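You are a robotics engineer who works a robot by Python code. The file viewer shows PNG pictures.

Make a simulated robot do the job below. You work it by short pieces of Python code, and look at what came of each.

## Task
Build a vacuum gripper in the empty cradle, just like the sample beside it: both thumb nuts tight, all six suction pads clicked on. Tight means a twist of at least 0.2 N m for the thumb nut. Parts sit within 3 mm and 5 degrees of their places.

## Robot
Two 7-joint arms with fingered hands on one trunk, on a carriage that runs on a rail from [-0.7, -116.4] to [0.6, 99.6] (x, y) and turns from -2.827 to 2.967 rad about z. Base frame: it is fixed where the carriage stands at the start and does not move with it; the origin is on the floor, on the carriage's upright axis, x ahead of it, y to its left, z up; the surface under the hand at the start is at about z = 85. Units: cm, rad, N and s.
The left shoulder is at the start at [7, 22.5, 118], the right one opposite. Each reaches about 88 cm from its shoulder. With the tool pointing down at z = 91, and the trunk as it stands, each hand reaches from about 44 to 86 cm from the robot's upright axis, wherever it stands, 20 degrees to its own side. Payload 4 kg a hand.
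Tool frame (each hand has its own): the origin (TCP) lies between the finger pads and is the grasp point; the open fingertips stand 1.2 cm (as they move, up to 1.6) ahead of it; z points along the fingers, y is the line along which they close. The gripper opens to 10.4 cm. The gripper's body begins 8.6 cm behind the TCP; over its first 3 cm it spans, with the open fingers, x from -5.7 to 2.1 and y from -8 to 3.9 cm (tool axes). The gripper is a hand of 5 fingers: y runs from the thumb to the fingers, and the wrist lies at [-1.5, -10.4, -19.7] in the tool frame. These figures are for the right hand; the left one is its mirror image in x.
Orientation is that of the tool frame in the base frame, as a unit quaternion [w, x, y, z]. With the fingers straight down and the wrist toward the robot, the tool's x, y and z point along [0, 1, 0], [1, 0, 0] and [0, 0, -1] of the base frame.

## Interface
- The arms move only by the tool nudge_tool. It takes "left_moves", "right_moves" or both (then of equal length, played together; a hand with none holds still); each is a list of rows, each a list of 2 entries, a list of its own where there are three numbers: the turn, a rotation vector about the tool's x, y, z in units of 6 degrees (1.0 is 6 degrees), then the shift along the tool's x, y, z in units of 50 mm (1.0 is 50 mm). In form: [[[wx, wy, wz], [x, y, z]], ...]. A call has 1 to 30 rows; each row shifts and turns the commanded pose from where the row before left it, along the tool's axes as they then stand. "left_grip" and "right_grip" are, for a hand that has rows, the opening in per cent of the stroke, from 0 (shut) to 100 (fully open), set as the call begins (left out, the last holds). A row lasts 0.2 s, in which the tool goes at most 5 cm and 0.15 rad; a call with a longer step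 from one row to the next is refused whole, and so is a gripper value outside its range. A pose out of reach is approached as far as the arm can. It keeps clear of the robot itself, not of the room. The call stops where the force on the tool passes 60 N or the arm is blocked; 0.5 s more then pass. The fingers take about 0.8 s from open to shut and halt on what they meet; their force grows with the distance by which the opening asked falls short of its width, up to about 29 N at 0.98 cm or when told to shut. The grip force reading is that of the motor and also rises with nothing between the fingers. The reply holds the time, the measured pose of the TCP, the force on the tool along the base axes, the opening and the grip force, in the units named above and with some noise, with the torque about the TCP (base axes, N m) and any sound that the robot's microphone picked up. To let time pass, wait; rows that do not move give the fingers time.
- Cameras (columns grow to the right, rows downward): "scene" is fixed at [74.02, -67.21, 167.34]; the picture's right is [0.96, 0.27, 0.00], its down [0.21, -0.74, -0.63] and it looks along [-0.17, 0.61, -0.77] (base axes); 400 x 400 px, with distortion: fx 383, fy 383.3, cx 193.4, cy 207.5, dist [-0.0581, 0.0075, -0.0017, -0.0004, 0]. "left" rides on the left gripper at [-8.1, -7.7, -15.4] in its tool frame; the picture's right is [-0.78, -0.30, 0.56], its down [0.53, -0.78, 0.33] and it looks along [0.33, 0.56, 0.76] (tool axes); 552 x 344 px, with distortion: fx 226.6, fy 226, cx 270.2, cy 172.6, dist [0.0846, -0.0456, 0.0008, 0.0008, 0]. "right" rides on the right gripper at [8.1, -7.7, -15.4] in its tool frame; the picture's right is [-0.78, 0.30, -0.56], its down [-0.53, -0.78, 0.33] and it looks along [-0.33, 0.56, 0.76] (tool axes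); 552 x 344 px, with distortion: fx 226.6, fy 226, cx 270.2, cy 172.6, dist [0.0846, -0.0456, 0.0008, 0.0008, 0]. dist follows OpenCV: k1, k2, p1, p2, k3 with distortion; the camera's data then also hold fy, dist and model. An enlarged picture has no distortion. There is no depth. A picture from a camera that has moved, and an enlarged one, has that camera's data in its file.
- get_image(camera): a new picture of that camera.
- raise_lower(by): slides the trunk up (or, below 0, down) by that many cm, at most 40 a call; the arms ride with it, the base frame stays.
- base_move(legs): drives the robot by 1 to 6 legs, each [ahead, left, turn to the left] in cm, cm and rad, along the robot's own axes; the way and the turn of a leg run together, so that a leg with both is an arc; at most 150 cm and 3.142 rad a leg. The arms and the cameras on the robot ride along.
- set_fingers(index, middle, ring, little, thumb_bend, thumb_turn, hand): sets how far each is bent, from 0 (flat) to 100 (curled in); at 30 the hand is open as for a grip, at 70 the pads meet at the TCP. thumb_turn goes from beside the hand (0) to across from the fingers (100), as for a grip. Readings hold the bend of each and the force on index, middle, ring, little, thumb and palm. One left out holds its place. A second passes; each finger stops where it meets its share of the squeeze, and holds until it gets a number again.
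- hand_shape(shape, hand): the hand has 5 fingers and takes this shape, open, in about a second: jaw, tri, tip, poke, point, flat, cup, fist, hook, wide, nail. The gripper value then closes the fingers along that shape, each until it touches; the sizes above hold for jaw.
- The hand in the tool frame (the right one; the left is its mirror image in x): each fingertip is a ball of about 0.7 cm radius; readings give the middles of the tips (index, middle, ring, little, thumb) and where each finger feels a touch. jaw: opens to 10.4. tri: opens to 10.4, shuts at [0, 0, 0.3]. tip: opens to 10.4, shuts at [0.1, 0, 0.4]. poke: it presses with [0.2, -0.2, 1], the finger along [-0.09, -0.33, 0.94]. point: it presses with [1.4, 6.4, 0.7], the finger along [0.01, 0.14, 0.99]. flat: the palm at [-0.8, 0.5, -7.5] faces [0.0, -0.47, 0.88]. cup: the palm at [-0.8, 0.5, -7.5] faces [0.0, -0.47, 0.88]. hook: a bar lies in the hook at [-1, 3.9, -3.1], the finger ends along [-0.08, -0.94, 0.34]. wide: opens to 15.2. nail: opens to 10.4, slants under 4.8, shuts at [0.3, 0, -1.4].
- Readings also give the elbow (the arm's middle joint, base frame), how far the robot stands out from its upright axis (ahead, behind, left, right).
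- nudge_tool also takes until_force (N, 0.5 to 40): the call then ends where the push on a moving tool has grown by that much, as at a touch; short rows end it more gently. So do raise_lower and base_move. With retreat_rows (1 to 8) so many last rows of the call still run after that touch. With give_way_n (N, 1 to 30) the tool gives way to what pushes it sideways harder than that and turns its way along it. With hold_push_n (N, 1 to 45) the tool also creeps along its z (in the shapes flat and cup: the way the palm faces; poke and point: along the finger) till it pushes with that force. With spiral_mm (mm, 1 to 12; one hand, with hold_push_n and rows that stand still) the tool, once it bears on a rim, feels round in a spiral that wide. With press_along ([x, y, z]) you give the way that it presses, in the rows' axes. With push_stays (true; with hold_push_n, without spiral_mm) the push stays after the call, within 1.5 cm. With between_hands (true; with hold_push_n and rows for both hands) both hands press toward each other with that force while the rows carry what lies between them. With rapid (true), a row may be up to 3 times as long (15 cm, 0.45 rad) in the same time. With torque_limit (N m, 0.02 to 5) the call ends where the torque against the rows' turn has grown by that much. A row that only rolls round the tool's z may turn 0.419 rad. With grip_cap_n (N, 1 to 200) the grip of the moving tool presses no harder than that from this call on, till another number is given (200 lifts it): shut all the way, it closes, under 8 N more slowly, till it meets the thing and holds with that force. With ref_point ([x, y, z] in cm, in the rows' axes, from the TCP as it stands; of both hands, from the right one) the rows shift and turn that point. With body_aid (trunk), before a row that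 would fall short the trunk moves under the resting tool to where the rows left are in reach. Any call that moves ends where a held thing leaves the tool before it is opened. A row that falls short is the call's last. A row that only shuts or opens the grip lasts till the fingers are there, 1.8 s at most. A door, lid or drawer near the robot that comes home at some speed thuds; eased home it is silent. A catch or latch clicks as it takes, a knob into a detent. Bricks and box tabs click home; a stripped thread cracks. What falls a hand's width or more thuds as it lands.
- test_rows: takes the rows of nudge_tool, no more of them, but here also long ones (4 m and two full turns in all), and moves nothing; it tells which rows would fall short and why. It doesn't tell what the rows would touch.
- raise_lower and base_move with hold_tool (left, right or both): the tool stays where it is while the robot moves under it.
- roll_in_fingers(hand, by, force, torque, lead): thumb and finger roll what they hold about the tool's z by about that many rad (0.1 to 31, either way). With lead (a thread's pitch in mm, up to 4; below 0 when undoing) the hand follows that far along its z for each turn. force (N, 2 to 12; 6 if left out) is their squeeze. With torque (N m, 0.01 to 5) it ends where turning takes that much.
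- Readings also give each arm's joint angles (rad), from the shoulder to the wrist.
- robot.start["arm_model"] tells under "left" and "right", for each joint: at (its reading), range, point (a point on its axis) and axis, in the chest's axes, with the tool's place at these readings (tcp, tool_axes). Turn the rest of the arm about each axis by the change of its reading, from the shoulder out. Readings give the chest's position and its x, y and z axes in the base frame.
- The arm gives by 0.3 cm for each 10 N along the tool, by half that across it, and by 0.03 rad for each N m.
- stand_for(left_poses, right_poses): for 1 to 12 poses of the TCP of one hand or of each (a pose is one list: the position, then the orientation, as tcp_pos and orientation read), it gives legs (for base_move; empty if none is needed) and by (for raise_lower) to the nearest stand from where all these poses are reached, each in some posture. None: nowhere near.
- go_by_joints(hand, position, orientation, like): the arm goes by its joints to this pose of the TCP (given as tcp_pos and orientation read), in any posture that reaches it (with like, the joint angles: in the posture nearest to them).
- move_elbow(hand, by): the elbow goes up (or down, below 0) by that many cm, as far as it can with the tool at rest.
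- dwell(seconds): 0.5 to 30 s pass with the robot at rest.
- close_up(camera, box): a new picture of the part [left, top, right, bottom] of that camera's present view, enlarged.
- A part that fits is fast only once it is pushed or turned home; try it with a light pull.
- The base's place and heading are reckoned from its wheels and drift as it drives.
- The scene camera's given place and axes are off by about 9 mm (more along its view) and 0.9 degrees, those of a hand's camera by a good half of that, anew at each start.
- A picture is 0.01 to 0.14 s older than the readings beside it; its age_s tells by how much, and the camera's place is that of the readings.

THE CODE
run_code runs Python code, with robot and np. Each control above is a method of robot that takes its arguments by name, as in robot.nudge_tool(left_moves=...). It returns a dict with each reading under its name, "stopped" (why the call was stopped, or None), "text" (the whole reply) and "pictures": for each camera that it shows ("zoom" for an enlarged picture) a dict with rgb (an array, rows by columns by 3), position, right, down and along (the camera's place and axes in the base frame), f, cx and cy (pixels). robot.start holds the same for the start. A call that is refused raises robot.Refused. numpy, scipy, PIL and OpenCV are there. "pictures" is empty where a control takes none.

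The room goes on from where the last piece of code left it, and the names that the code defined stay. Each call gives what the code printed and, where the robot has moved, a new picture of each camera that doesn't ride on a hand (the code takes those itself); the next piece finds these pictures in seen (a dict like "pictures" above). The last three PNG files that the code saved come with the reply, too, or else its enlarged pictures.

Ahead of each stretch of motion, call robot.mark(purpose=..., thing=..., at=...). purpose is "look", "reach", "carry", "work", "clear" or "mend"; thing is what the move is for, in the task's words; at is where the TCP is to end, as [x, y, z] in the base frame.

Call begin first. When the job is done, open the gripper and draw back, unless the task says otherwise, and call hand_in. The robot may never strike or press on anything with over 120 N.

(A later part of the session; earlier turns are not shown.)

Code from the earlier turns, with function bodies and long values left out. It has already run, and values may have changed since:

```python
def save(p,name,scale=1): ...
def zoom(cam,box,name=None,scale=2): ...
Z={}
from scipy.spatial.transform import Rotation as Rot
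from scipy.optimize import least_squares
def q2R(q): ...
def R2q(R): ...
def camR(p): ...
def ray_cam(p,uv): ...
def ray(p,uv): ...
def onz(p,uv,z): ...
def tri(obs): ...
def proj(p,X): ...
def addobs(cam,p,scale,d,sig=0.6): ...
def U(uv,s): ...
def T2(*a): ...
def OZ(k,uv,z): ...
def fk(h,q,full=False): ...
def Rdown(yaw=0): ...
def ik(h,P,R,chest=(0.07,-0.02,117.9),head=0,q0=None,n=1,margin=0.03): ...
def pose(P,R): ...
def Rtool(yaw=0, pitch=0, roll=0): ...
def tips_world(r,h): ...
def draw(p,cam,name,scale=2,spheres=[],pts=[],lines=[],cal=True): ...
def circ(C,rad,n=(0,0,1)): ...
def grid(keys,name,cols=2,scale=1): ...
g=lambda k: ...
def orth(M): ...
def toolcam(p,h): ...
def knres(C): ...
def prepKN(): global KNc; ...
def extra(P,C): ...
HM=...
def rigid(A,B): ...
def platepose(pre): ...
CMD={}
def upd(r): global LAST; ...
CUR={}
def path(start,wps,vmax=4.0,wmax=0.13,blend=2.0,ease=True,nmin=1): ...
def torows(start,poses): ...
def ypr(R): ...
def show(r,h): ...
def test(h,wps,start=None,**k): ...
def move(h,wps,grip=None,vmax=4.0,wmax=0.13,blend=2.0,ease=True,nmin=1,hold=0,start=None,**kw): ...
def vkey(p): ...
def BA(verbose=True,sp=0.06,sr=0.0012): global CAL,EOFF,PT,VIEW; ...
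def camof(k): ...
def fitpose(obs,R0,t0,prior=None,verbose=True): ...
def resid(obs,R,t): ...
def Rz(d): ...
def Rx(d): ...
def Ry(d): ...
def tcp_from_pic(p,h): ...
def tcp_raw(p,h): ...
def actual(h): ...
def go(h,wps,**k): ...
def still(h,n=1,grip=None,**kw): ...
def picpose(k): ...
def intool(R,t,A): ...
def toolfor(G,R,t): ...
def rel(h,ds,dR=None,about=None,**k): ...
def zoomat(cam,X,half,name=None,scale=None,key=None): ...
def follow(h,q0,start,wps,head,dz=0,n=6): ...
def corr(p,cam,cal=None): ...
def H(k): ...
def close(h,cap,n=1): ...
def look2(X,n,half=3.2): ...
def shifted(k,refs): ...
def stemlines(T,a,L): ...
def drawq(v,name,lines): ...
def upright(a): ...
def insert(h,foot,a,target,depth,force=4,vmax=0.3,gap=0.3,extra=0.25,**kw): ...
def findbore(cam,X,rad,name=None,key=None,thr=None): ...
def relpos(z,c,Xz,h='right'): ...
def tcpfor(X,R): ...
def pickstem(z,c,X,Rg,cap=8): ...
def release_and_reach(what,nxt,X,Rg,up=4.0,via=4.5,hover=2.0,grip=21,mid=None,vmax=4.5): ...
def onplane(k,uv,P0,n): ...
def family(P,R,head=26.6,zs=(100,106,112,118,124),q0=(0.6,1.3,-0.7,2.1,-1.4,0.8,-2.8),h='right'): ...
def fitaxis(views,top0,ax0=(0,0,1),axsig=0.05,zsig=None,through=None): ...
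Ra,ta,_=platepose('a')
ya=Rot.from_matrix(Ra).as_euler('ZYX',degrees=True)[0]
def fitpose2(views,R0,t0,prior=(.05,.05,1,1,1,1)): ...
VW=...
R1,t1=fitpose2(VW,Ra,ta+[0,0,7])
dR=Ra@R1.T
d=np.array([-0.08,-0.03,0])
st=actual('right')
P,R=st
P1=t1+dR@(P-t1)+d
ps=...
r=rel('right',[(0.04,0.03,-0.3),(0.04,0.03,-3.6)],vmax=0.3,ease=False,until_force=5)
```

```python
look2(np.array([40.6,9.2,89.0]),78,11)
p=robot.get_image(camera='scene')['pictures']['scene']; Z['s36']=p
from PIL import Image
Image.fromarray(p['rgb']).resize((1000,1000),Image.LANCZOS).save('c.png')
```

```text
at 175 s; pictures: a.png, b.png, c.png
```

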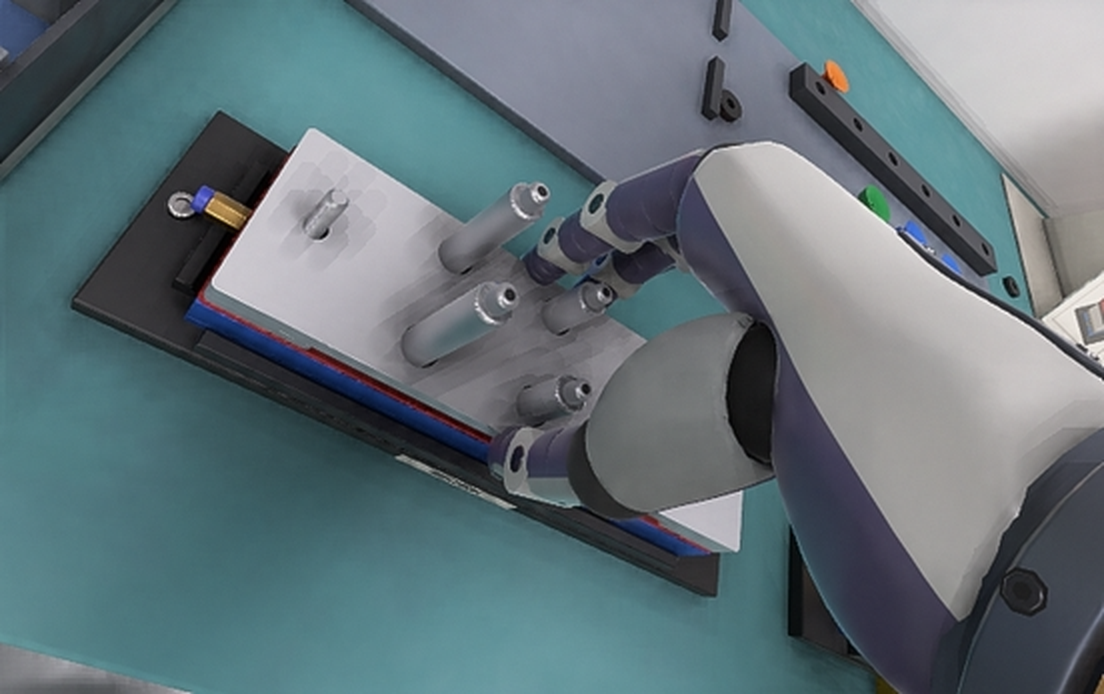

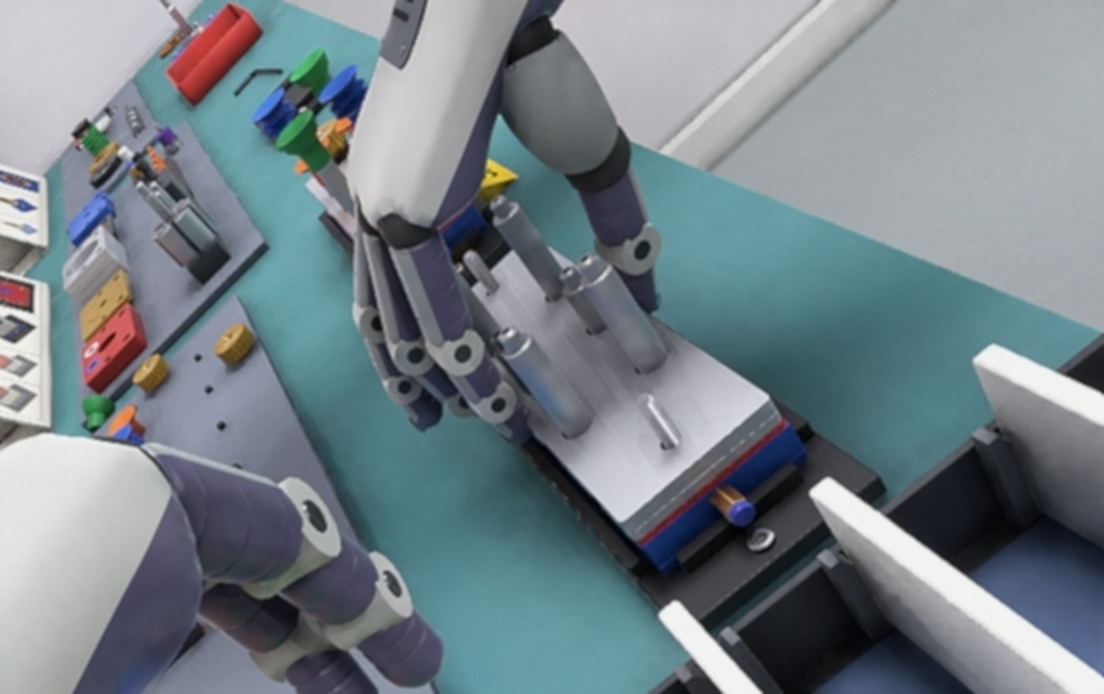

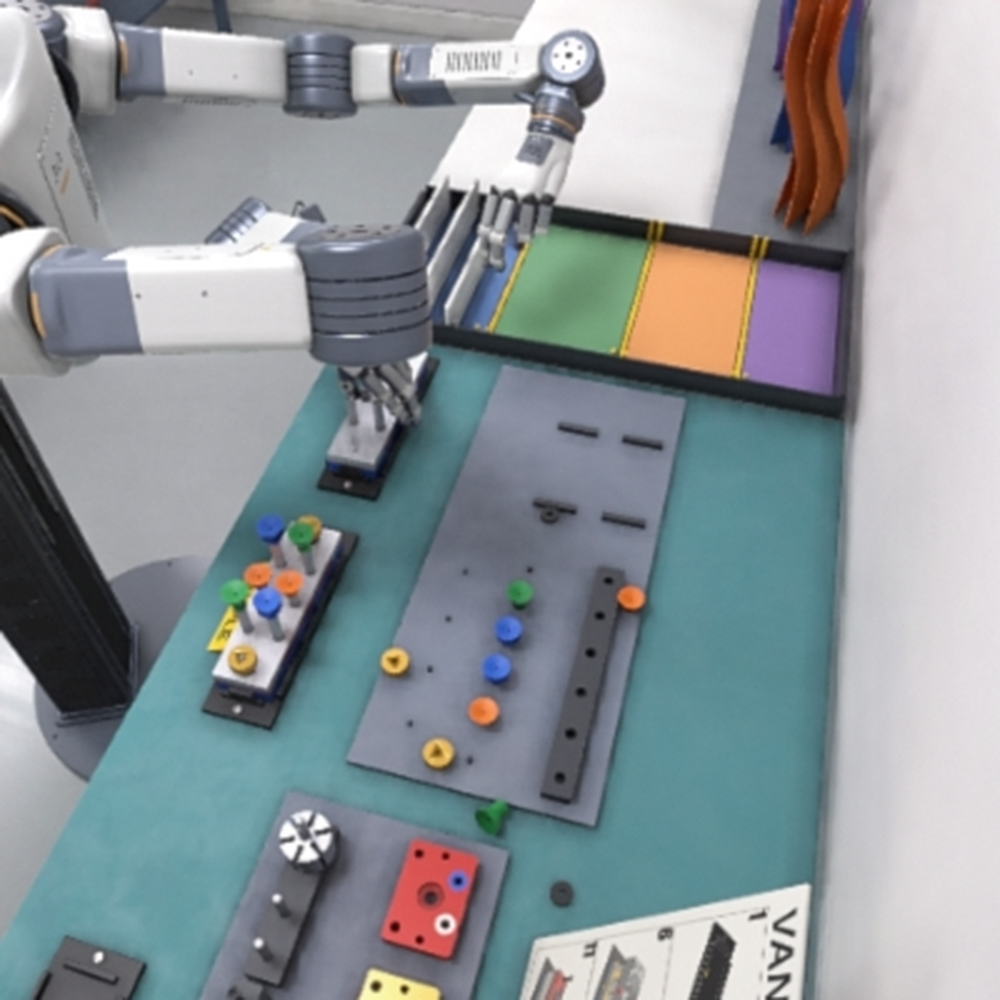

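```python
W1=np.array([63.2,-0.25,86.19]); W2=np.array([73.2,-39.0,85.4]); N1=np.array([53.3,-22.4,86.9]); N2=np.array([60.1,-30.4,86.9])
SA=PT['aAt'].copy(); SB=PT['aBt'].copy(); print(SA,SB,H('A'),H('B'))
R0=Rtool(0)
for ya in [0,-25,25]:
    wl=[(np.array([58,12,97.]),Rtool(-40,5)),(np.array([63.2,-0.25,90.]),R0),(np.array([63.2,-0.25,85.]),R0),(np.array([63.2,-0.25,93.]),R0),(np.array([52,15,95.]),Rtool(ya)),(SA+[0,0,2],Rtool(ya)),(SA-[0,0,2.5],Rtool(ya))]
    print('left yaw',ya,test('left',wl,vmax=10,wmax=0.4))
for head in [26.6,13,0]:
    print('head',head)
    for ya in [0,-25,25]:
        wr=[(np.array([39.65,9.5,97.]),R0),(np.array([60,-20,97.]),Rtool(-25)),(np.array([73.2,-39,84.5]),Rtool(-45)),(np.array([60,-15,97.]),Rtool(-25)),(SB+[0,0,3],Rtool(ya)),(SB-[0,0,2.5],Rtool(ya))]
        if head==26.6: print('right yaw',ya,test('right',wr,vmax=10,wmax=0.4))
        if ya==0: follow('right',LAST['right_joint angles'],CUR['right'],wr,head)
```

```text
[40.59  17.211 90.463] [40.519  1.204 90.47 ] [40.641 17.243 87.485] [40.542  1.243 87.494]
left yaw 0 left hand would fall short: row 6, 7 (row 6: the arm would meet the robot's body; short by 0.9 cm and 0.035 rad; another posture of the arm reaches the last pose; with body_aid the robot looks for a place from which the rows are in reach)
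left fingertips at the last pose, as now bent (base frame): [[44.4, 16.4, 87.6], [44.4, 18.2, 87.6], [40.0, 19.8, 93.5], [39.8, 20.9, 94.2], [36.8, 17.3, 87.7]]
left yaw -25 left hand would fall short: row 6, 7 (row 6: the arm would meet the robot's body; short by 0.9 cm and 0.035 rad; another posture of the arm reaches the last pose; with body_aid the robot looks for a place from which the rows are in reach)
left fingertips at the last pose, as now bent (base frame): [[43.6, 14.9, 87.6], [44.4, 16.5, 87.6], [41.1, 19.9, 93.5], [41.4, 20.9, 94.2], [37.1, 18.9, 87.7]]
left yaw 25 left hand would fall short: row 6, 7, 11, 12 (row 6: the arm would meet the robot's body; short by 0.9 cm and 0.035 rad; the last pose is in reach with the trunk moved by -10.0 cm; with body_aid the robot looks for a place from which the rows are in reach)
left fingertips at the last pose, as now bent (base frame): [[44.4, 18.0, 87.6], [43.7, 19.7, 87.6], [39.0, 19.3, 93.5], [38.3, 20.2, 94.2], [37.1, 15.7, 87.7]]
head 26.6
right yaw 0 right hand would fall short: row 14, 15, 16 (row 14: joint 4 at its end (1 is at the shoulder); short by 4.6 cm and 0.087 rad; the last pose is in reach with the trunk moved by 5.0 cm; with body_aid the robot looks for a place from which the rows are in reach)
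right fingertips at the last pose, as now bent (base frame): [[44.4, 2.0, 87.1], [44.5, -0.2, 86.9], [47.0, -1.6, 87.9], [46.7, -3.5, 90.0], [38.4, 0.8, 87.3]]
   [40. 10. 97.] e 0.0 q [ 1.87  0.45 -1.88  2.39 -1.96  1.73 -0.75] elbow [ 49. -15. 127.]
   [ 60. -20.  97.] e 0.0 q [ 2.03  1.5  -2.09  2.2  -2.23  1.53 -1.51] elbow [ 35. -45. 119.]
   [ 73. -39.  84.] e 0.0 q [ 1.78  1.4  -2.25  1.42 -2.19  1.01 -1.54] elbow [ 38. -43. 118.]
   [ 60. -15.  97.] e 0.0 q [ 2.    1.33 -2.09  2.19 -2.18  1.56 -1.36] elbow [ 39. -42. 121.]
   [41.  1. 93.] e 2.6 q [ 2.33  0.25 -2.54  2.48 -2.01  1.11 -0.51] elbow [ 42. -12. 140.]
   [41.  1. 88.] e 2.4 q [ 2.06  0.32 -2.54  2.48 -2.27  1.31 -0.4 ] elbow [ 47. -12. 132.]
right yaw -25 every row is in reach
right fingertips at the last pose, as now bent (base frame): [[44.4, 0.3, 87.1], [43.6, -1.7, 86.9], [45.2, -4.1, 87.9], [44.2, -5.7, 90.0], [38.5, 1.7, 87.3]]
right yaw 25 right hand would fall short: row 14, 15, 16 (row 14: joint 4 at its end (1 is at the shoulder); short by 6.9 cm and 0.227 rad; the last pose is in reach with the trunk moved by 5.0 cm; with body_aid the robot looks for a place from which the rows are in reach)
right fingertips at the last pose, as now bent (base frame): [[43.7, 3.6, 87.1], [44.7, 1.6, 86.9], [47.6, 1.4, 87.9], [48.1, -0.4, 90.0], [38.8, 0.0, 87.3]]
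head 13
   [40. 10. 97.] e 0.0 q [ 1.75  0.24 -1.75  2.21 -2.04  1.74 -0.95] elbow [ 46. -19. 123.]
   [ 60. -20.  97.] e 0.0 q [ 1.82  1.09 -1.91  2.03 -2.17  1.45 -1.46] elbow [ 35. -45. 122.]
   [ 73. -39.  84.] e 0.0 q [ 1.55  1.02 -1.98  1.25 -2.15  1.04 -1.59] elbow [ 37. -43. 117.]
   [ 60. -15.  97.] e 0.0 q [ 1.8   0.94 -1.89  2.01 -2.14  1.51 -1.36] elbow [ 38. -41. 122.]
   [41.  1. 93.] e 0.0 q [ 1.69  0.5  -1.87  2.41 -2.22  1.7  -0.97] elbow [ 45. -28. 121.]
   [41.  1. 88.] e 0.0 q [ 1.58  0.47 -1.98  2.36 -2.39  1.66 -0.93] elbow [ 45. -27. 117.]
head 0
   [40. 10. 97.] e 0.0 q [ 1.66  0.03 -1.67  2.05 -2.12  1.72 -1.14] elbow [ 41. -22. 121.]
   [ 60. -20.  97.] e 0.0 q [ 1.68  0.74 -1.75  1.84 -2.17  1.44 -1.54] elbow [ 33. -44. 121.]
   [ 73. -39.  84.] e 0.0 q [ 1.44  0.63 -1.79  0.98 -2.16  1.06 -1.74] elbow [ 35. -41. 114.]
   [ 60. -15.  97.] e 0.0 q [ 1.67  0.62 -1.74  1.8  -2.16  1.5  -1.46] elbow [ 36. -41. 121.]
   [41.  1. 93.] e 0.0 q [ 1.6   0.29 -1.76  2.24 -2.26  1.67 -1.16] elbow [ 40. -30. 118.]
   [41.  1. 88.] e 0.0 q [ 1.51  0.27 -1.88  2.2  -2.4   1.62 -1.12] elbow [ 40. -30. 115.]
at 175 s; pictures: scene
```

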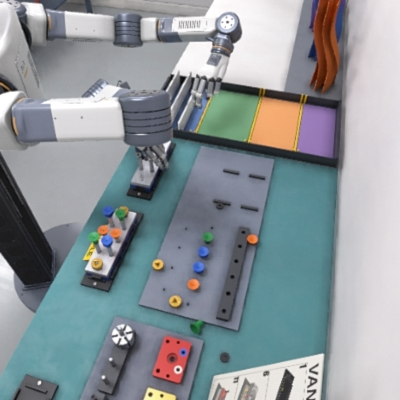

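```python
wl=[(np.array([58,12,97.]),Rtool(-40,5)),(np.array([63.2,-0.25,85.]),R0),(SA+[0,0,4],R0),(SA-[0,0,2.5],R0),(np.array([52,0,99.]),Rtool(-20)),(N1,Rtool(-35)),(np.array([52,5,99.]),Rtool(-20)),(SA+[0,0,3],R0),(SA-[0,0,.5],Rtool(25)),(SA-[0,0,.5],Rtool(-30))]
for head in [26.6,13,6,0]:
    print('head',head); follow('left',LAST['left_joint angles'],CUR['left'],wl,head,n=4)
print(robot.stand_for(left_poses=[list(map(float,np.r_[P,np.roll(Rot.from_matrix(R).as_quat(),1)])) for P,R in wl],right_poses=[list(map(float,np.r_[P,np.roll(Rot.from_matrix(R).as_quat(),1)])) for P,R in [(W2,Rtool(-45)),(SB,Rtool(20)),(SB,Rtool(-30)),(N2,R0)]])['text'])
```

```text
head 26.6
   [58. 12. 97.] e 0.0 q [ 1.17  0.06 -1.05  1.38  1.09 -1.2  -0.05] elbow [ 24.  38. 106.]
   [63. -0. 85.] e 0.7 q [ 1.25 -0.37 -1.57  0.89  0.74 -1.05  0.98] elbow [ 29.  24. 108.]
   [41. 17. 94.] e 0.0 q [ 1.42  0.44 -1.55  2.17  0.82 -1.42  1.3 ] elbow [ 19.  49. 113.]
   [41. 17. 88.] e 0.0 q [ 1.31  0.44 -1.65  2.12  0.64 -1.34  1.32] elbow [ 18.  48. 110.]
   [52.  0. 99.] e 0.0 q [ 1.5  -0.1  -1.47  1.55  1.01 -1.24  0.89] elbow [ 29.  34. 116.]
   [ 53. -22.  87.] e 8.6 q [ 1.13 -0.37 -1.57  1.28  0.72 -0.92  0.7 ] elbow [ 28.  23. 105.]
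   [52.  5. 99.] e 3.5 q [ 1.44  0.03 -1.41  1.62  1.   -1.27  0.8 ] elbow [ 27.  37. 114.]
   [41. 17. 93.] e 0.0 q [ 1.31  0.44 -1.47  2.17  0.75 -1.47  1.23] elbow [ 18.  48. 110.]
   [41. 17. 90.] e 0.0 q [ 1.21  0.3  -1.52  2.1   0.6  -1.77  1.64] elbow [ 20.  44. 106.]
   [41. 17. 90.] e 0.0 q [ 1.32  0.55 -1.56  2.08  0.95 -1.02  0.64] elbow [ 15.  51. 110.]
head 13
   [58. 12. 97.] e 0.0 q [ 0.98  0.3  -0.8   1.64  0.95 -1.36  0.02] elbow [ 27.  38. 101.]
   [63. -0. 85.] e 0.0 q [ 0.9  -0.17 -0.96  1.18  0.2  -1.36  0.76] elbow [29. 22. 98.]
   [41. 17. 94.] e 0.0 q [ 0.74  0.5  -0.85  2.36  0.51 -1.88  0.92] elbow [19. 43. 96.]
   [41. 17. 88.] e 0.0 q [ 0.6   0.56 -0.94  2.31  0.37 -1.69  0.92] elbow [15. 44. 94.]
   [52.  0. 99.] e 0.0 q [ 1.17  0.1  -1.12  1.77  0.72 -1.59  0.8 ] elbow [ 32.  32. 105.]
   [ 53. -22.  87.] e 1.4 q [ 1.24 -0.37 -1.57  1.11  0.81 -1.02  0.78] elbow [ 34.  16. 108.]
   [52.  5. 99.] e 0.0 q [ 1.42  0.32 -1.38  1.85  0.96 -1.35  0.93] elbow [ 32.  40. 113.]
   [41. 17. 93.] e 0.0 q [ 1.26  0.72 -1.43  2.35  0.73 -1.55  1.35] elbow [ 22.  50. 110.]
   [41. 17. 90.] e 0.0 q [ 1.17  0.56 -1.48  2.28  0.59 -1.86  1.76] elbow [ 25.  46. 106.]
   [41. 17. 90.] e 0.0 q [ 1.27  0.87 -1.54  2.27  0.86 -1.05  0.78] elbow [ 18.  53. 111.]
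head 6
   [58. 12. 97.] e 0.0 q [ 0.89  0.43 -0.68  1.76  0.92 -1.41  0.05] elbow [29. 39. 99.]
   [63. -0. 85.] e 0.0 q [ 0.82 -0.05 -0.85  1.33  0.14 -1.44  0.75] elbow [31. 23. 96.]
   [41. 17. 94.] e 0.0 q [ 0.62  0.59 -0.71  2.45  0.49 -1.93  0.93] elbow [21. 43. 95.]
   [41. 17. 88.] e 0.0 q [ 0.46  0.65 -0.79  2.4   0.33 -1.72  0.93] elbow [16. 44. 93.]
   [52.  0. 99.] e 0.0 q [ 1.04  0.18 -0.97  1.88  0.63 -1.72  0.76] elbow [ 34.  31. 102.]
   [ 53. -22.  87.] e 0.0 q [ 1.22 -0.27 -1.51  1.17  0.74 -1.11  0.82] elbow [ 36.  15. 107.]
   [52.  5. 99.] e 0.0 q [ 1.35  0.47 -1.3   1.96  0.92 -1.43  0.97] elbow [ 34.  40. 112.]
   [41. 17. 93.] e 0.0 q [ 1.17  0.87 -1.34  2.45  0.7  -1.6   1.37] elbow [ 24.  50. 109.]
   [41. 17. 90.] e 0.0 q [ 1.09  0.69 -1.41  2.37  0.57 -1.92  1.79] elbow [ 27.  46. 106.]
   [41. 17. 90.] e 0.0 q [ 1.18  1.04 -1.46  2.36  0.82 -1.07  0.81] elbow [ 19.  53. 111.]
head 0
   [58. 12. 97.] e 0.0 q [ 0.79  0.52 -0.54  1.86  0.91 -1.46  0.07] elbow [30. 38. 98.]
   [63. -0. 85.] e 0.0 q [ 0.74  0.04 -0.74  1.45  0.09 -1.5   0.73] elbow [31. 22. 94.]
   [41. 17. 94.] e 1.3 q [ 0.5   0.62 -0.55  2.48  0.49 -1.98  0.89] elbow [22. 41. 94.]
   [41. 17. 88.] e 1.0 q [ 0.22  0.61 -0.52  2.47  0.25 -1.77  0.8 ] elbow [15. 41. 91.]
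   [52.  0. 99.] e 0.0 q [ 0.88  0.18 -0.76  1.98  0.48 -1.86  0.65] elbow [34. 27. 98.]
   [ 53. -22.  87.] e 0.0 q [ 1.08 -0.16 -1.31  1.3   0.56 -1.25  0.76] elbow [ 37.  15. 103.]
   [52.  5. 99.] e 0.0 q [ 1.12  0.53 -1.02  2.05  0.8  -1.62  0.88] elbow [ 35.  38. 106.]
   [41. 17. 93.] e 1.1 q [ 0.54  0.71 -0.64  2.48  0.52 -1.89  0.99] elbow [22. 44. 96.]
   [41. 17. 90.] e 0.9 q [ 0.96  0.8  -1.29  2.45  0.53 -1.98  1.78] elbow [ 28.  46. 104.]
   [41. 17. 90.] e 0.4 q [ 0.49  1.03 -0.71  2.44  0.79 -1.29  0.6 ] elbow [ 17.  51. 102.]
legs: [[-4.42, -8.71, 0.0], [0.0, 0.0, -0.262]]
by: -10.0
at 175 s; pictures: scene
```

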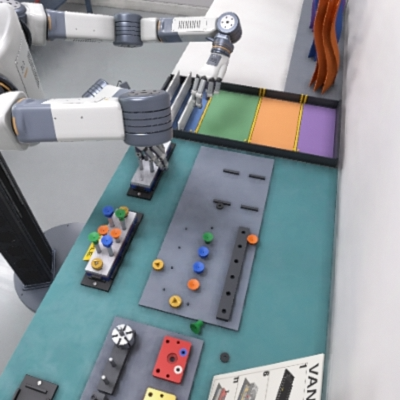

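```python
def follow2(h,q0,start,wps,head,cy=0,dz=0,n=4):
    q=np.array(q0); P0,R0_=start; ch=np.array([0.07,cy,117.9+dz])
    for P1,R1_ in wps:
        emax=0
        for u in np.linspace(0,1,n+1)[1:]:
            P=P0+u*(np.array(P1)-P0); R=R0_@Rot.from_rotvec(u*Rot.from_matrix(R0_.T@R1_).as_rotvec()).as_matrix()
            e,q=ik(h,P,R,chest=ch,head=np.radians(head),q0=q); emax=max(emax,e)
        pts=np.array(fk(h,q,True)[2])@Rz(head).T+ch
        print('  ',np.round(P1,0),'yaw %.0f'%ypr(R1_)[0],'e %.1f'%emax,'q',q.round(2),'elbow',pts[3].round(0)); P0,R0_=np.array(P1,float),R1_
def ridden(h,head,cy,P=None):
    P0,R0_=CUR[h]; P0=P0 if P is None else P; M=Rz(head-26.6); return M@P0+[0,cy,0],M@R0_
wr=[(np.array([60,-25,99.]),Rtool(-25)),(np.array([73.2,-39,84.5]),Rtool(-45)),(np.array([60,-15,97.]),Rtool(-25)),(SB+[0,0,3],R0),(SB-[0,0,2.5],R0),(SB,Rtool(25)),(SB,Rtool(-30)),(N2,Rtool(-20)),(PT['O1'],Rtool(-10)),(PT['t2f']+[0,0,1],Rtool(-55)),(PT['t1n']+[0,0,2],Rtool(-60)),(PT['t3n']+[0,0,2],Rtool(-60)),(PT['t3n']+[0,0,2],Rtool(-90))]
for head,cy in [(15,-10),(12,-10)]:
    print('head',head,cy); follow2('left',LAST['left_joint angles'],ridden('left',head,cy),wl,head,cy)
    follow2('right',LAST['right_joint angles'],ridden('right',head,cy,np.array([39.65,9.5,99])),wr,head,cy)
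```

```text
head 15 -10
   [58. 12. 97.] yaw -40 e 0.0 q [ 1.11  0.54 -0.95  1.58  1.24 -1.19 -0.12] elbow [ 23.  36. 106.]
   [63. -0. 85.] yaw 0 e 0.0 q [ 1.01  0.09 -1.13  1.31  0.46 -1.28  0.8 ] elbow [ 29.  22. 100.]
   [41. 17. 94.] yaw 0 e 0.0 q [ 0.83  0.88 -0.86  2.33  0.77 -1.54  0.88] elbow [ 12.  42. 103.]
   [41. 17. 88.] yaw 0 e 0.0 q [ 0.69  0.89 -0.94  2.28  0.6  -1.39  0.88] elbow [  9.  42. 101.]
   [52.  0. 99.] yaw -20 e 0.0 q [ 1.18  0.34 -1.1   1.86  0.86 -1.49  0.69] elbow [ 28.  31. 106.]
   [ 53. -22.  87.] yaw -35 e 0.0 q [ 1.22 -0.16 -1.52  1.34  0.8  -1.08  0.71] elbow [ 33.  14. 107.]
   [52.  5. 99.] yaw -20 e 0.0 q [ 1.36  0.53 -1.3   1.89  1.03 -1.29  0.73] elbow [ 26.  36. 112.]
   [41. 17. 93.] yaw 0 e 0.0 q [ 1.18  1.   -1.31  2.32  0.81 -1.33  1.07] elbow [ 12.  45. 111.]
   [41. 17. 90.] yaw 25 e 0.0 q [ 1.1   0.85 -1.35  2.3   0.59 -1.65  1.52] elbow [ 16.  42. 107.]
   [41. 17. 90.] yaw -30 e 0.0 q [ 1.17  1.09 -1.39  2.19  1.09 -0.92  0.38] elbow [  9.  46. 111.]
   [ 60. -25.  99.] yaw -25 e 0.0 q [ 1.94  0.98 -1.99  2.04 -2.08  1.49 -1.36] elbow [ 38. -51. 124.]
   [ 73. -39.  84.] yaw -45 e 0.0 q [ 1.62  0.91 -2.08  1.35 -2.15  1.15 -1.37] elbow [ 41. -49. 118.]
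   [ 60. -15.  97.] yaw -25 e 0.0 q [ 1.85  0.68 -1.95  1.91 -2.05  1.54 -1.18] elbow [ 44. -42. 125.]
   [41.  1. 93.] yaw 0 e 0.0 q [ 1.69  0.22 -1.83  2.16 -2.12  1.7  -0.92] elbow [ 46. -27. 121.]
   [41.  1. 88.] yaw 0 e 0.0 q [ 1.6   0.2  -1.94  2.12 -2.25  1.66 -0.87] elbow [ 46. -26. 118.]
   [41.  1. 90.] yaw 25 e 0.0 q [ 1.71  0.33 -1.98  2.23 -2.34  1.37 -1.23] elbow [ 46. -31. 122.]
   [41.  1. 90.] yaw -30 e 0.0 q [ 1.65  0.07 -1.88  1.96 -1.9   1.84 -0.47] elbow [ 46. -22. 120.]
   [ 60. -30.  87.] yaw -20 e 0.0 q [ 1.76  1.1  -2.16  2.01 -2.38  1.21 -1.35] elbow [ 36. -54. 120.]
   [ 74. -10.  87.] yaw -10 e 0.0 q [ 1.6   0.44 -1.99  1.26 -2.12  1.06 -1.61] elbow [ 46. -34. 118.]
   [42.  9. 92.] yaw -55 e 0.0 q [ 1.6  -0.18 -1.78  1.44 -1.71  1.98 -0.32] elbow [ 43. -14. 118.]
   [39. 13. 95.] yaw -60 e 0.0 q [ 1.7  -0.34 -1.8   1.29 -1.53  1.98 -0.25] elbow [ 39.  -9. 121.]
   [39.  5. 95.] yaw -60 e 0.0 q [ 1.72 -0.11 -1.79  1.65 -1.5   1.97 -0.11] elbow [ 43. -16. 122.]
   [39.  5. 95.] yaw -90 e 0.0 q [ 1.69 -0.13 -1.79  1.46 -1.26  1.98  0.26] elbow [ 43. -15. 122.]
head 12 -10
   [58. 12. 97.] yaw -40 e 0.0 q [ 1.08  0.62 -0.92  1.64  1.24 -1.19 -0.09] elbow [ 24.  37. 106.]
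   [63. -0. 85.] yaw 0 e 0.0 q [ 0.98  0.16 -1.1   1.37  0.45 -1.31  0.82] elbow [ 30.  23. 100.]
   [41. 17. 94.] yaw 0 e 0.0 q [ 0.74  0.93 -0.77  2.37  0.77 -1.55  0.88] elbow [ 12.  43. 103.]
   [41. 17. 88.] yaw 0 e 0.0 q [ 0.59  0.94 -0.84  2.32  0.59 -1.39  0.89] elbow [  9.  42. 101.]
   [52.  0. 99.] yaw -20 e 0.0 q [ 1.15  0.39 -1.05  1.91  0.85 -1.53  0.71] elbow [ 29.  31. 106.]
   [ 53. -22.  87.] yaw -35 e 0.0 q [ 1.27 -0.1  -1.57  1.39  0.83 -1.06  0.8 ] elbow [ 35.  15. 108.]
   [52.  5. 99.] yaw -20 e 0.0 q [ 1.43  0.62 -1.38  1.94  1.06 -1.24  0.79] elbow [ 26.  37. 114.]
   [41. 17. 93.] yaw 0 e 0.0 q [ 1.27  1.09 -1.42  2.36  0.81 -1.28  1.13] elbow [ 13.  46. 113.]
   [41. 17. 90.] yaw 25 e 0.0 q [ 1.18  0.93 -1.45  2.34  0.62 -1.62  1.6 ] elbow [ 17.  43. 110.]
   [41. 17. 90.] yaw -30 e 0.0 q [ 1.26  1.17 -1.5   2.23  1.08 -0.87  0.43] elbow [ 10.  46. 113.]
   [ 60. -25.  99.] yaw -25 e 0.0 q [ 1.91  0.9  -1.97  1.99 -2.07  1.48 -1.37] elbow [ 38. -51. 125.]
   [ 73. -39.  84.] yaw -45 e 0.0 q [ 1.59  0.82 -2.05  1.3  -2.14  1.15 -1.4 ] elbow [ 40. -49. 118.]
   [ 60. -15.  97.] yaw -25 e 0.0 q [ 1.83  0.61 -1.93  1.86 -2.04  1.53 -1.2 ] elbow [ 43. -42. 125.]
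   [41.  1. 93.] yaw 0 e 0.0 q [ 1.66  0.18 -1.8   2.12 -2.14  1.71 -0.97] elbow [ 45. -27. 120.]
   [41.  1. 88.] yaw 0 e 0.0 q [ 1.57  0.15 -1.91  2.08 -2.27  1.66 -0.93] elbow [ 45. -27. 117.]
   [41.  1. 90.] yaw 25 e 0.0 q [ 1.68  0.29 -1.93  2.19 -2.34  1.37 -1.29] elbow [ 46. -32. 121.]
   [41.  1. 90.] yaw -30 e 0.0 q [ 1.62  0.02 -1.85  1.92 -1.93  1.86 -0.51] elbow [ 45. -22. 119.]
   [ 60. -30.  87.] yaw -20 e 0.0 q [ 1.73  1.02 -2.13  1.97 -2.36  1.2  -1.36] elbow [ 36. -54. 120.]
   [ 74. -10.  87.] yaw -10 e 0.0 q [ 1.57  0.36 -1.95  1.19 -2.11  1.06 -1.65] elbow [ 45. -34. 117.]
   [42.  9. 92.] yaw -55 e 0.0 q [ 1.59 -0.24 -1.77  1.39 -1.74  1.98 -0.37] elbow [ 41. -14. 118.]
   [39. 13. 95.] yaw -60 e 0.7 q [ 1.68 -0.37 -1.77  1.28 -1.57  1.98 -0.29] elbow [ 39. -10. 121.]
   [39.  5. 95.] yaw -60 e 0.0 q [ 1.71 -0.17 -1.78  1.6  -1.53  1.97 -0.15] elbow [ 42. -16. 122.]
   [39.  5. 95.] yaw -90 e 0.0 q [ 1.7  -0.2  -1.8   1.4  -1.27  1.98  0.22] elbow [ 42. -15. 122.]
at 175 s; pictures: none, as the robot has not moved
```

```python
A=actual('right'); top=A[0]+[0,0,10]
robot.mark(purpose="clear",thing="cover",at=[float(v) for v in top])
r=still('right',1,grip=92)
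r=go('right',[(top,A[1])],vmax=3.0)
look2(np.array([40.6,9.2,89.0]),79,9)
```

```text
right t 176.2 stop None pos [39.67, 9.64, 88.75] ypr [-3.1 -2.  -0.4] F [0.6, 0.2, 0.4] T [-0.02, -0.02, 0.01] w 9.65 gf 0.1 ff [0.1, 0.1, 0.1, 0.0, 0.0, 0.1]
   tips [[0.63, 5.79, 0.3], [-1.09, 5.46, 0.37], [-2.73, 6.03, 0.0], [-4.29, 5.74, -1.79], [-0.03, -5.61, 0.34]] touch None mean [-0.18, 0.44, 0.15]
right t 177.7 stop None pos [39.74, 9.44, 99.01] ypr [-3.1 -1.9 -0.5] F [-1.1, -0.4, 0.2] T [0.01, 0.01, -0.03] w 9.46 gf 0.1 ff [0.0, 0.1, 0.1, 0.1, 0.0, 0.0]
   rows 5 err [ 0.13 -0.14  0.16] [-0.08  0.04 -0.02]
at 178 s; pictures: scene, a.png, b.png
```

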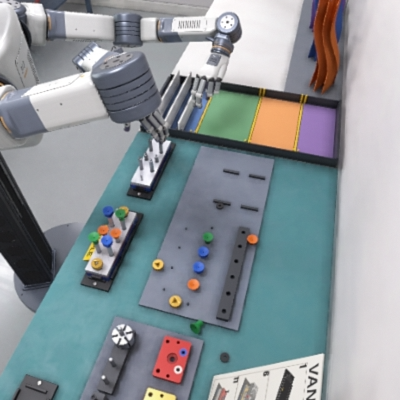

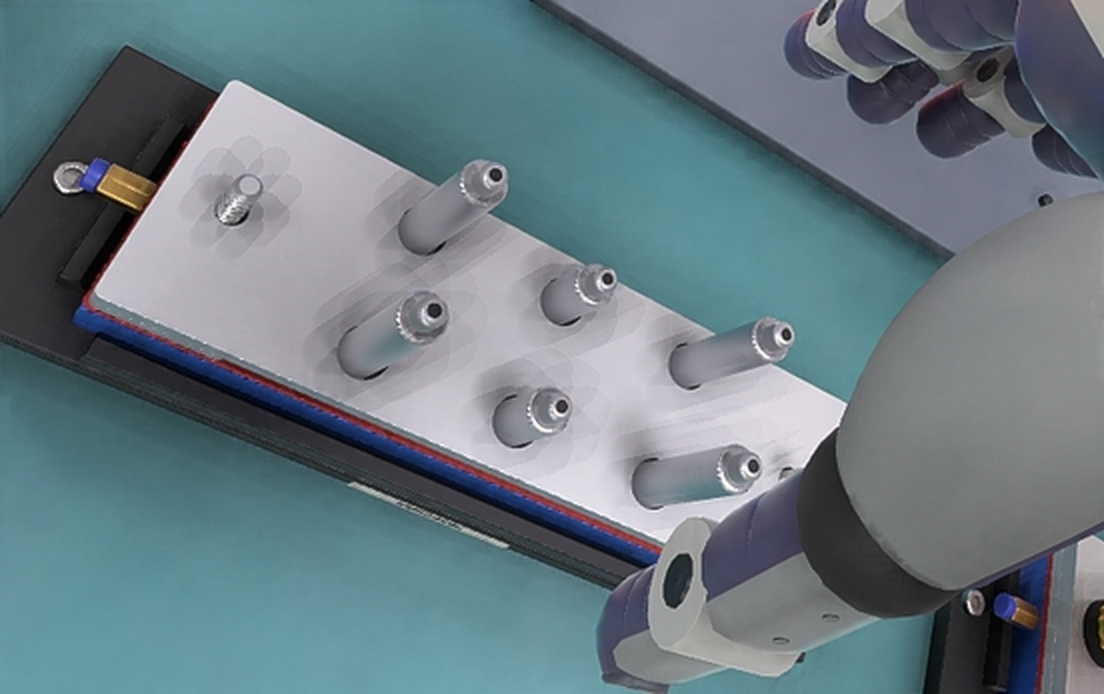

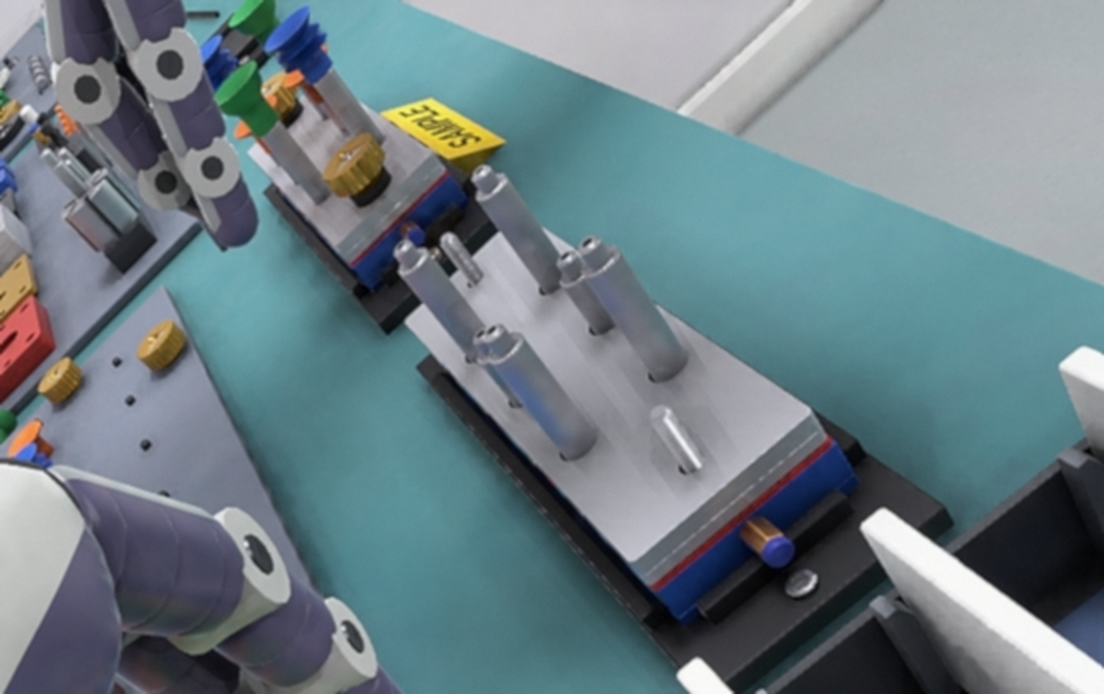

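```python
z1=zoomat('left',np.array([40.5,-14,92.0]),5.5,'a.png',key='l80')
z2=zoomat('left',np.array([58,-27,86.5]),6,'b.png',key='l81')
z3=zoomat('left',np.array([40.6,17,88.5]),4,'c.png',key='l82')
```

```text
at 178 s; pictures: a.png, b.png, c.png
```

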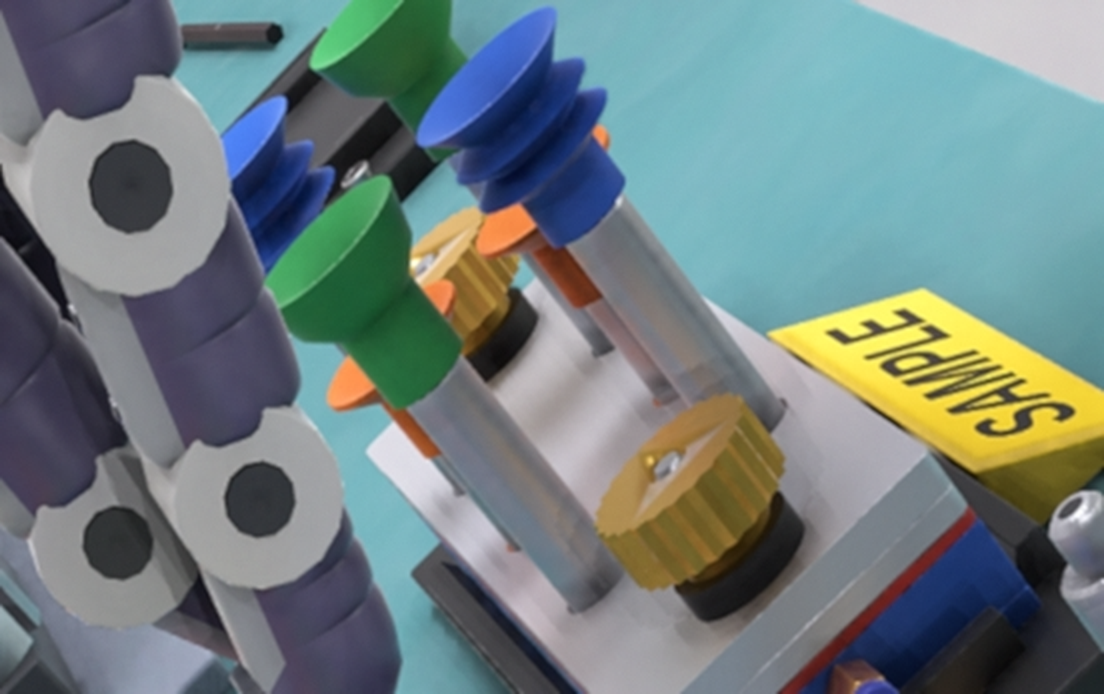

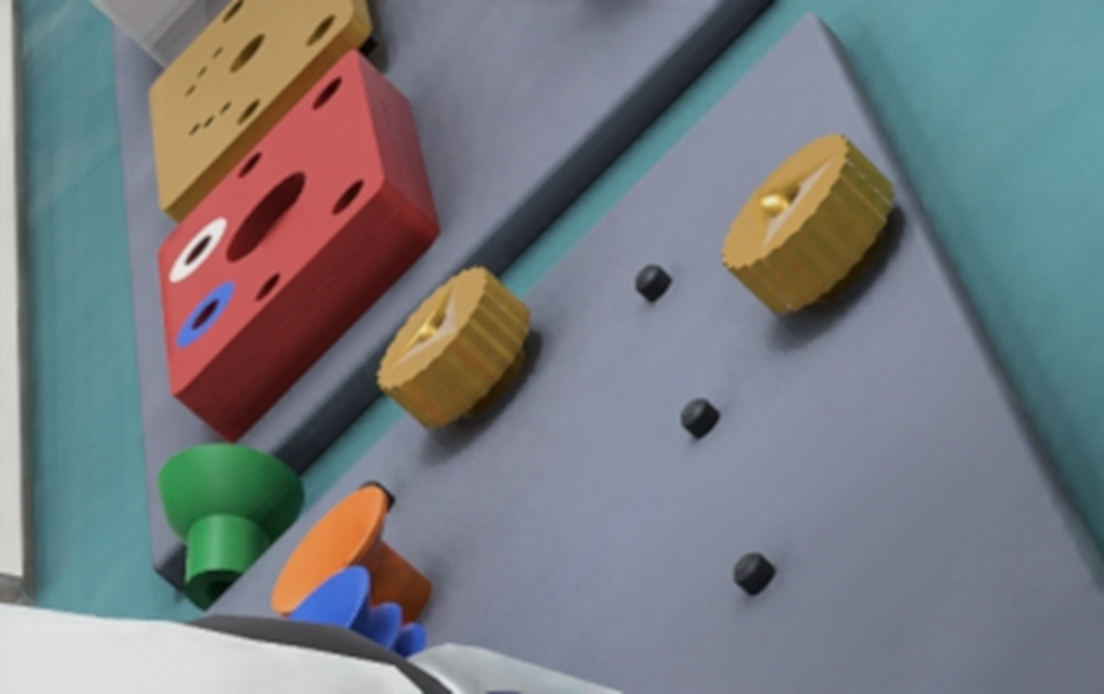

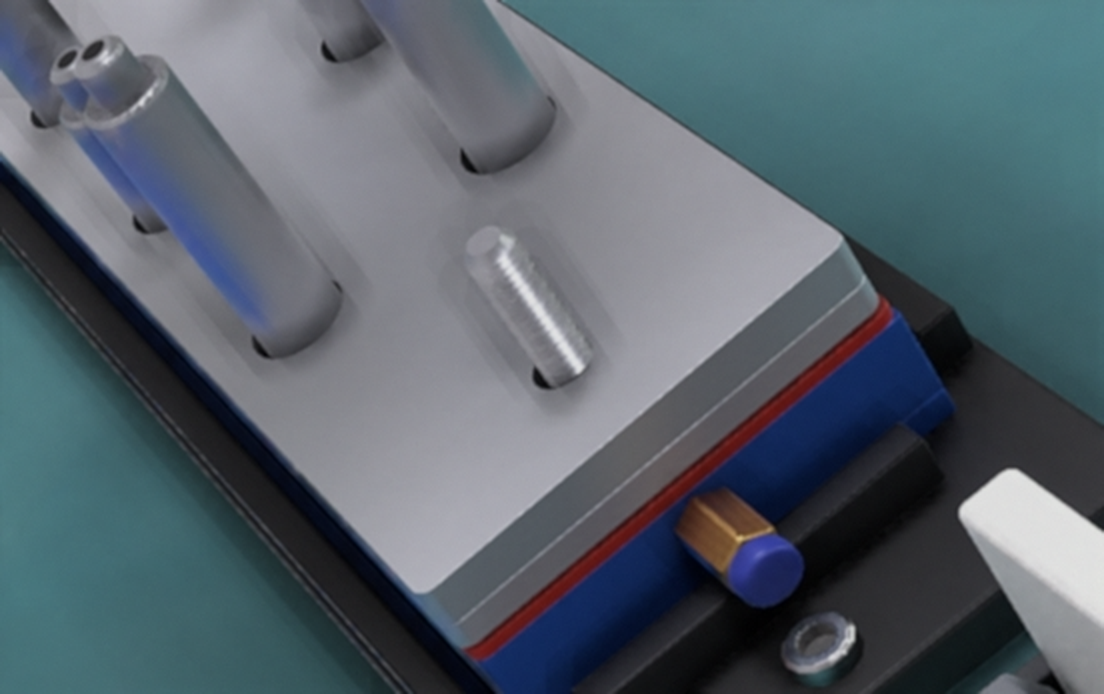

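```python
robot.mark(purpose="reach",thing="washers",at=[63.2,-0.25,86.0])
r=robot.base_move(legs=[[-2.8,-7.5,-0.22]]); upd(r); CMD['left']=CMD['right']=None
print(r['stopped'],r['robot x, y, heading'],r['chest position']); show(r,'left'); show(r,'right'); print(r['text'][:300])
pl=robot.get_image(camera='left')['pictures']['left']; pr=robot.get_image(camera='right')['pictures']['right']
Z['l83']=pl; Z['r83']=pr
known=[PT[k] for k in ['aAt','aBt','t1n','t1f','t2n','t2f','t3n','t3f','G1','B1','B2','O2','O1']]+[W1,W2]
draw(pr,'right','a.png',2,pts=known); draw(pl,'left','b.png',2,pts=known)
```

```text
None [-0.13, -7.96, 0.244] [-0.17, -7.98, 118.03]
left t 179.6 stop None pos [55.54, 11.33, 96.26] ypr [-112.7  -15.4   -0.2] F [0.1, 0.1, -0.3] T [-0.02, -0.01, 0.01] w 6.03 gf 0.0 ff [0.1, 0.0, 0.0, 0.0, 0.0, 0.0]
right t 179.6 stop None pos [40.84, -7.32, 98.94] ypr [-15.5  -2.   -0.5] F [0.4, -0.4, -0.2] T [-0.01, 0.01, 0.0] w 9.46 gf 0.0 ff [0.1, 0.0, 0.1, 0.0, 0.0, 0.1]
time_s: 179.6
left_tcp_pos: [55.54, 11.33, 96.26]
left_orientation: [0.131, 0.972, -0.195, -0.028]
left_wrist_force: [0.1, 0.1, -0.3]
left_ft_torque: [-0.02, -0.01, 0.01]
left_width: 6.03
left_gripper_force: 0.0
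left_shape: tri
left_bend: [47.0, 47.0, 95.0, 96.0, 46.0, 100.0]
left_finger forces: [0.
at 180 s; pictures: scene, a.png, b.png
```

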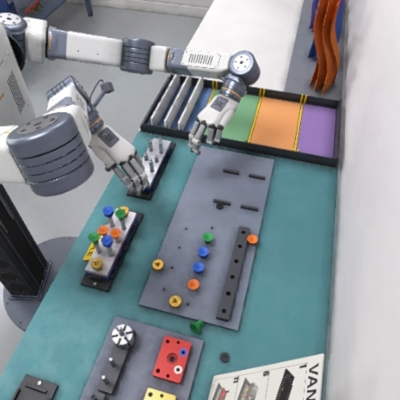

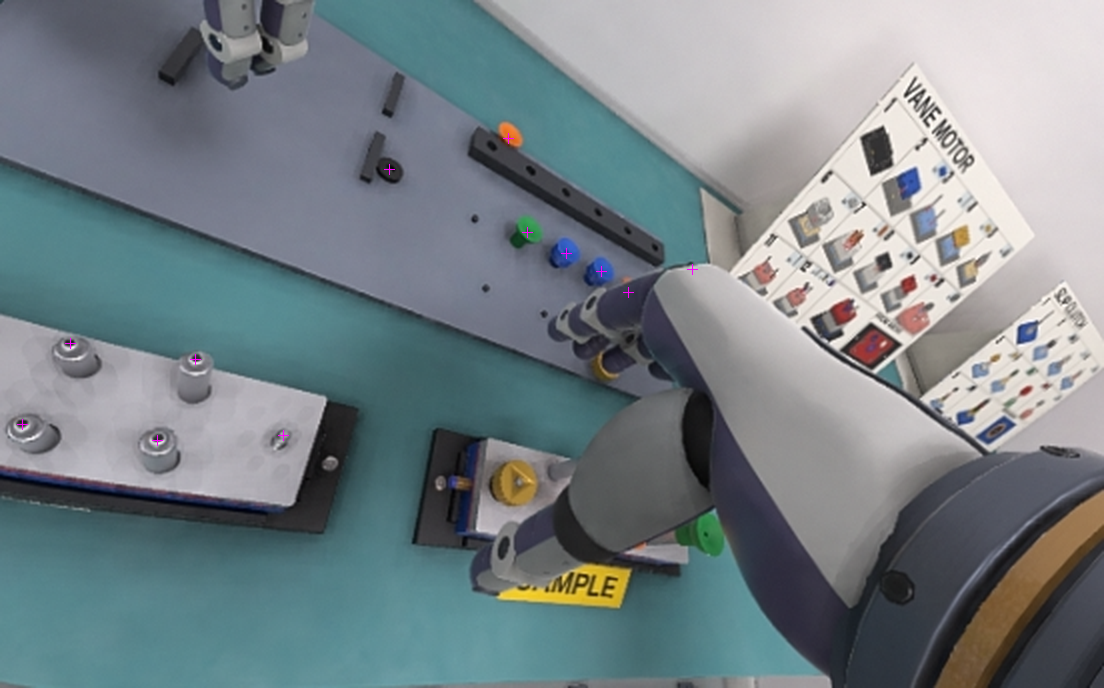

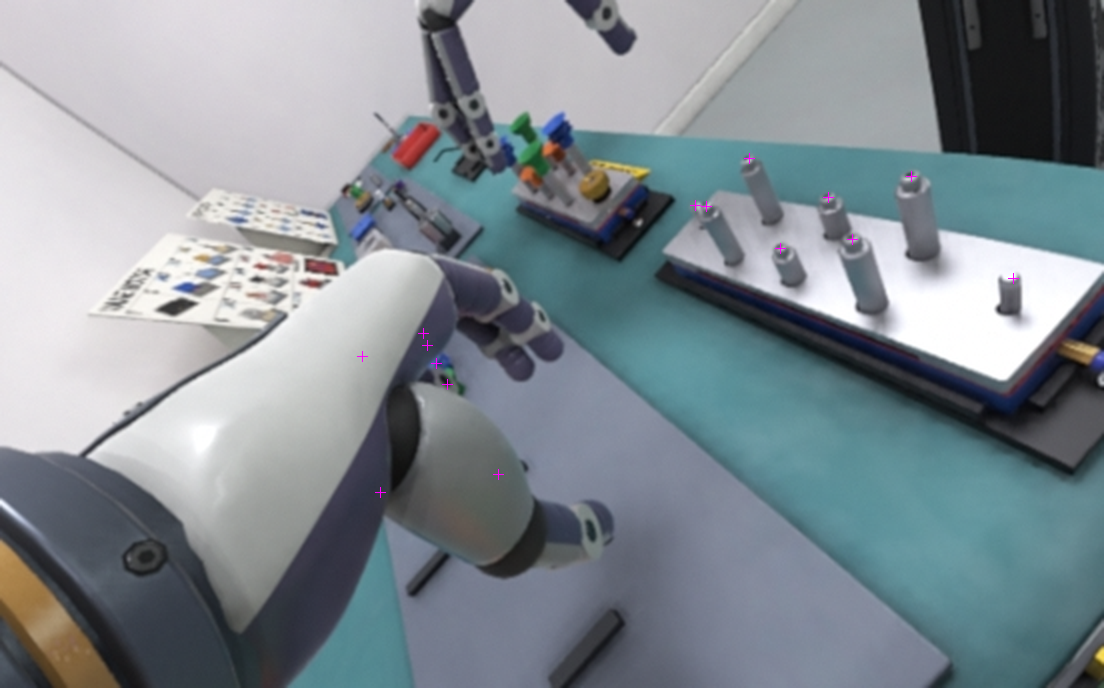

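```python
z=zoomat('right',W1,3.0,key='r84'); draw(z,'right','a.png',2,pts=[W1],lines=[circ(W1,1.05),circ(W1-[0,0,0.59],1.05)])
z=zoomat('scene',W2,9.0,key='s37'); draw(z,'scene','b.png',2.5,pts=[W2],lines=[circ(W2,1.05)])
z=zoomat('right',SB,4.0,key='r85'); draw(z,'right','c.png',2,pts=[SB,PT['t3n'],PT['t3f']])
```

```text
at 180 s; pictures: a.png, b.png, c.png
```

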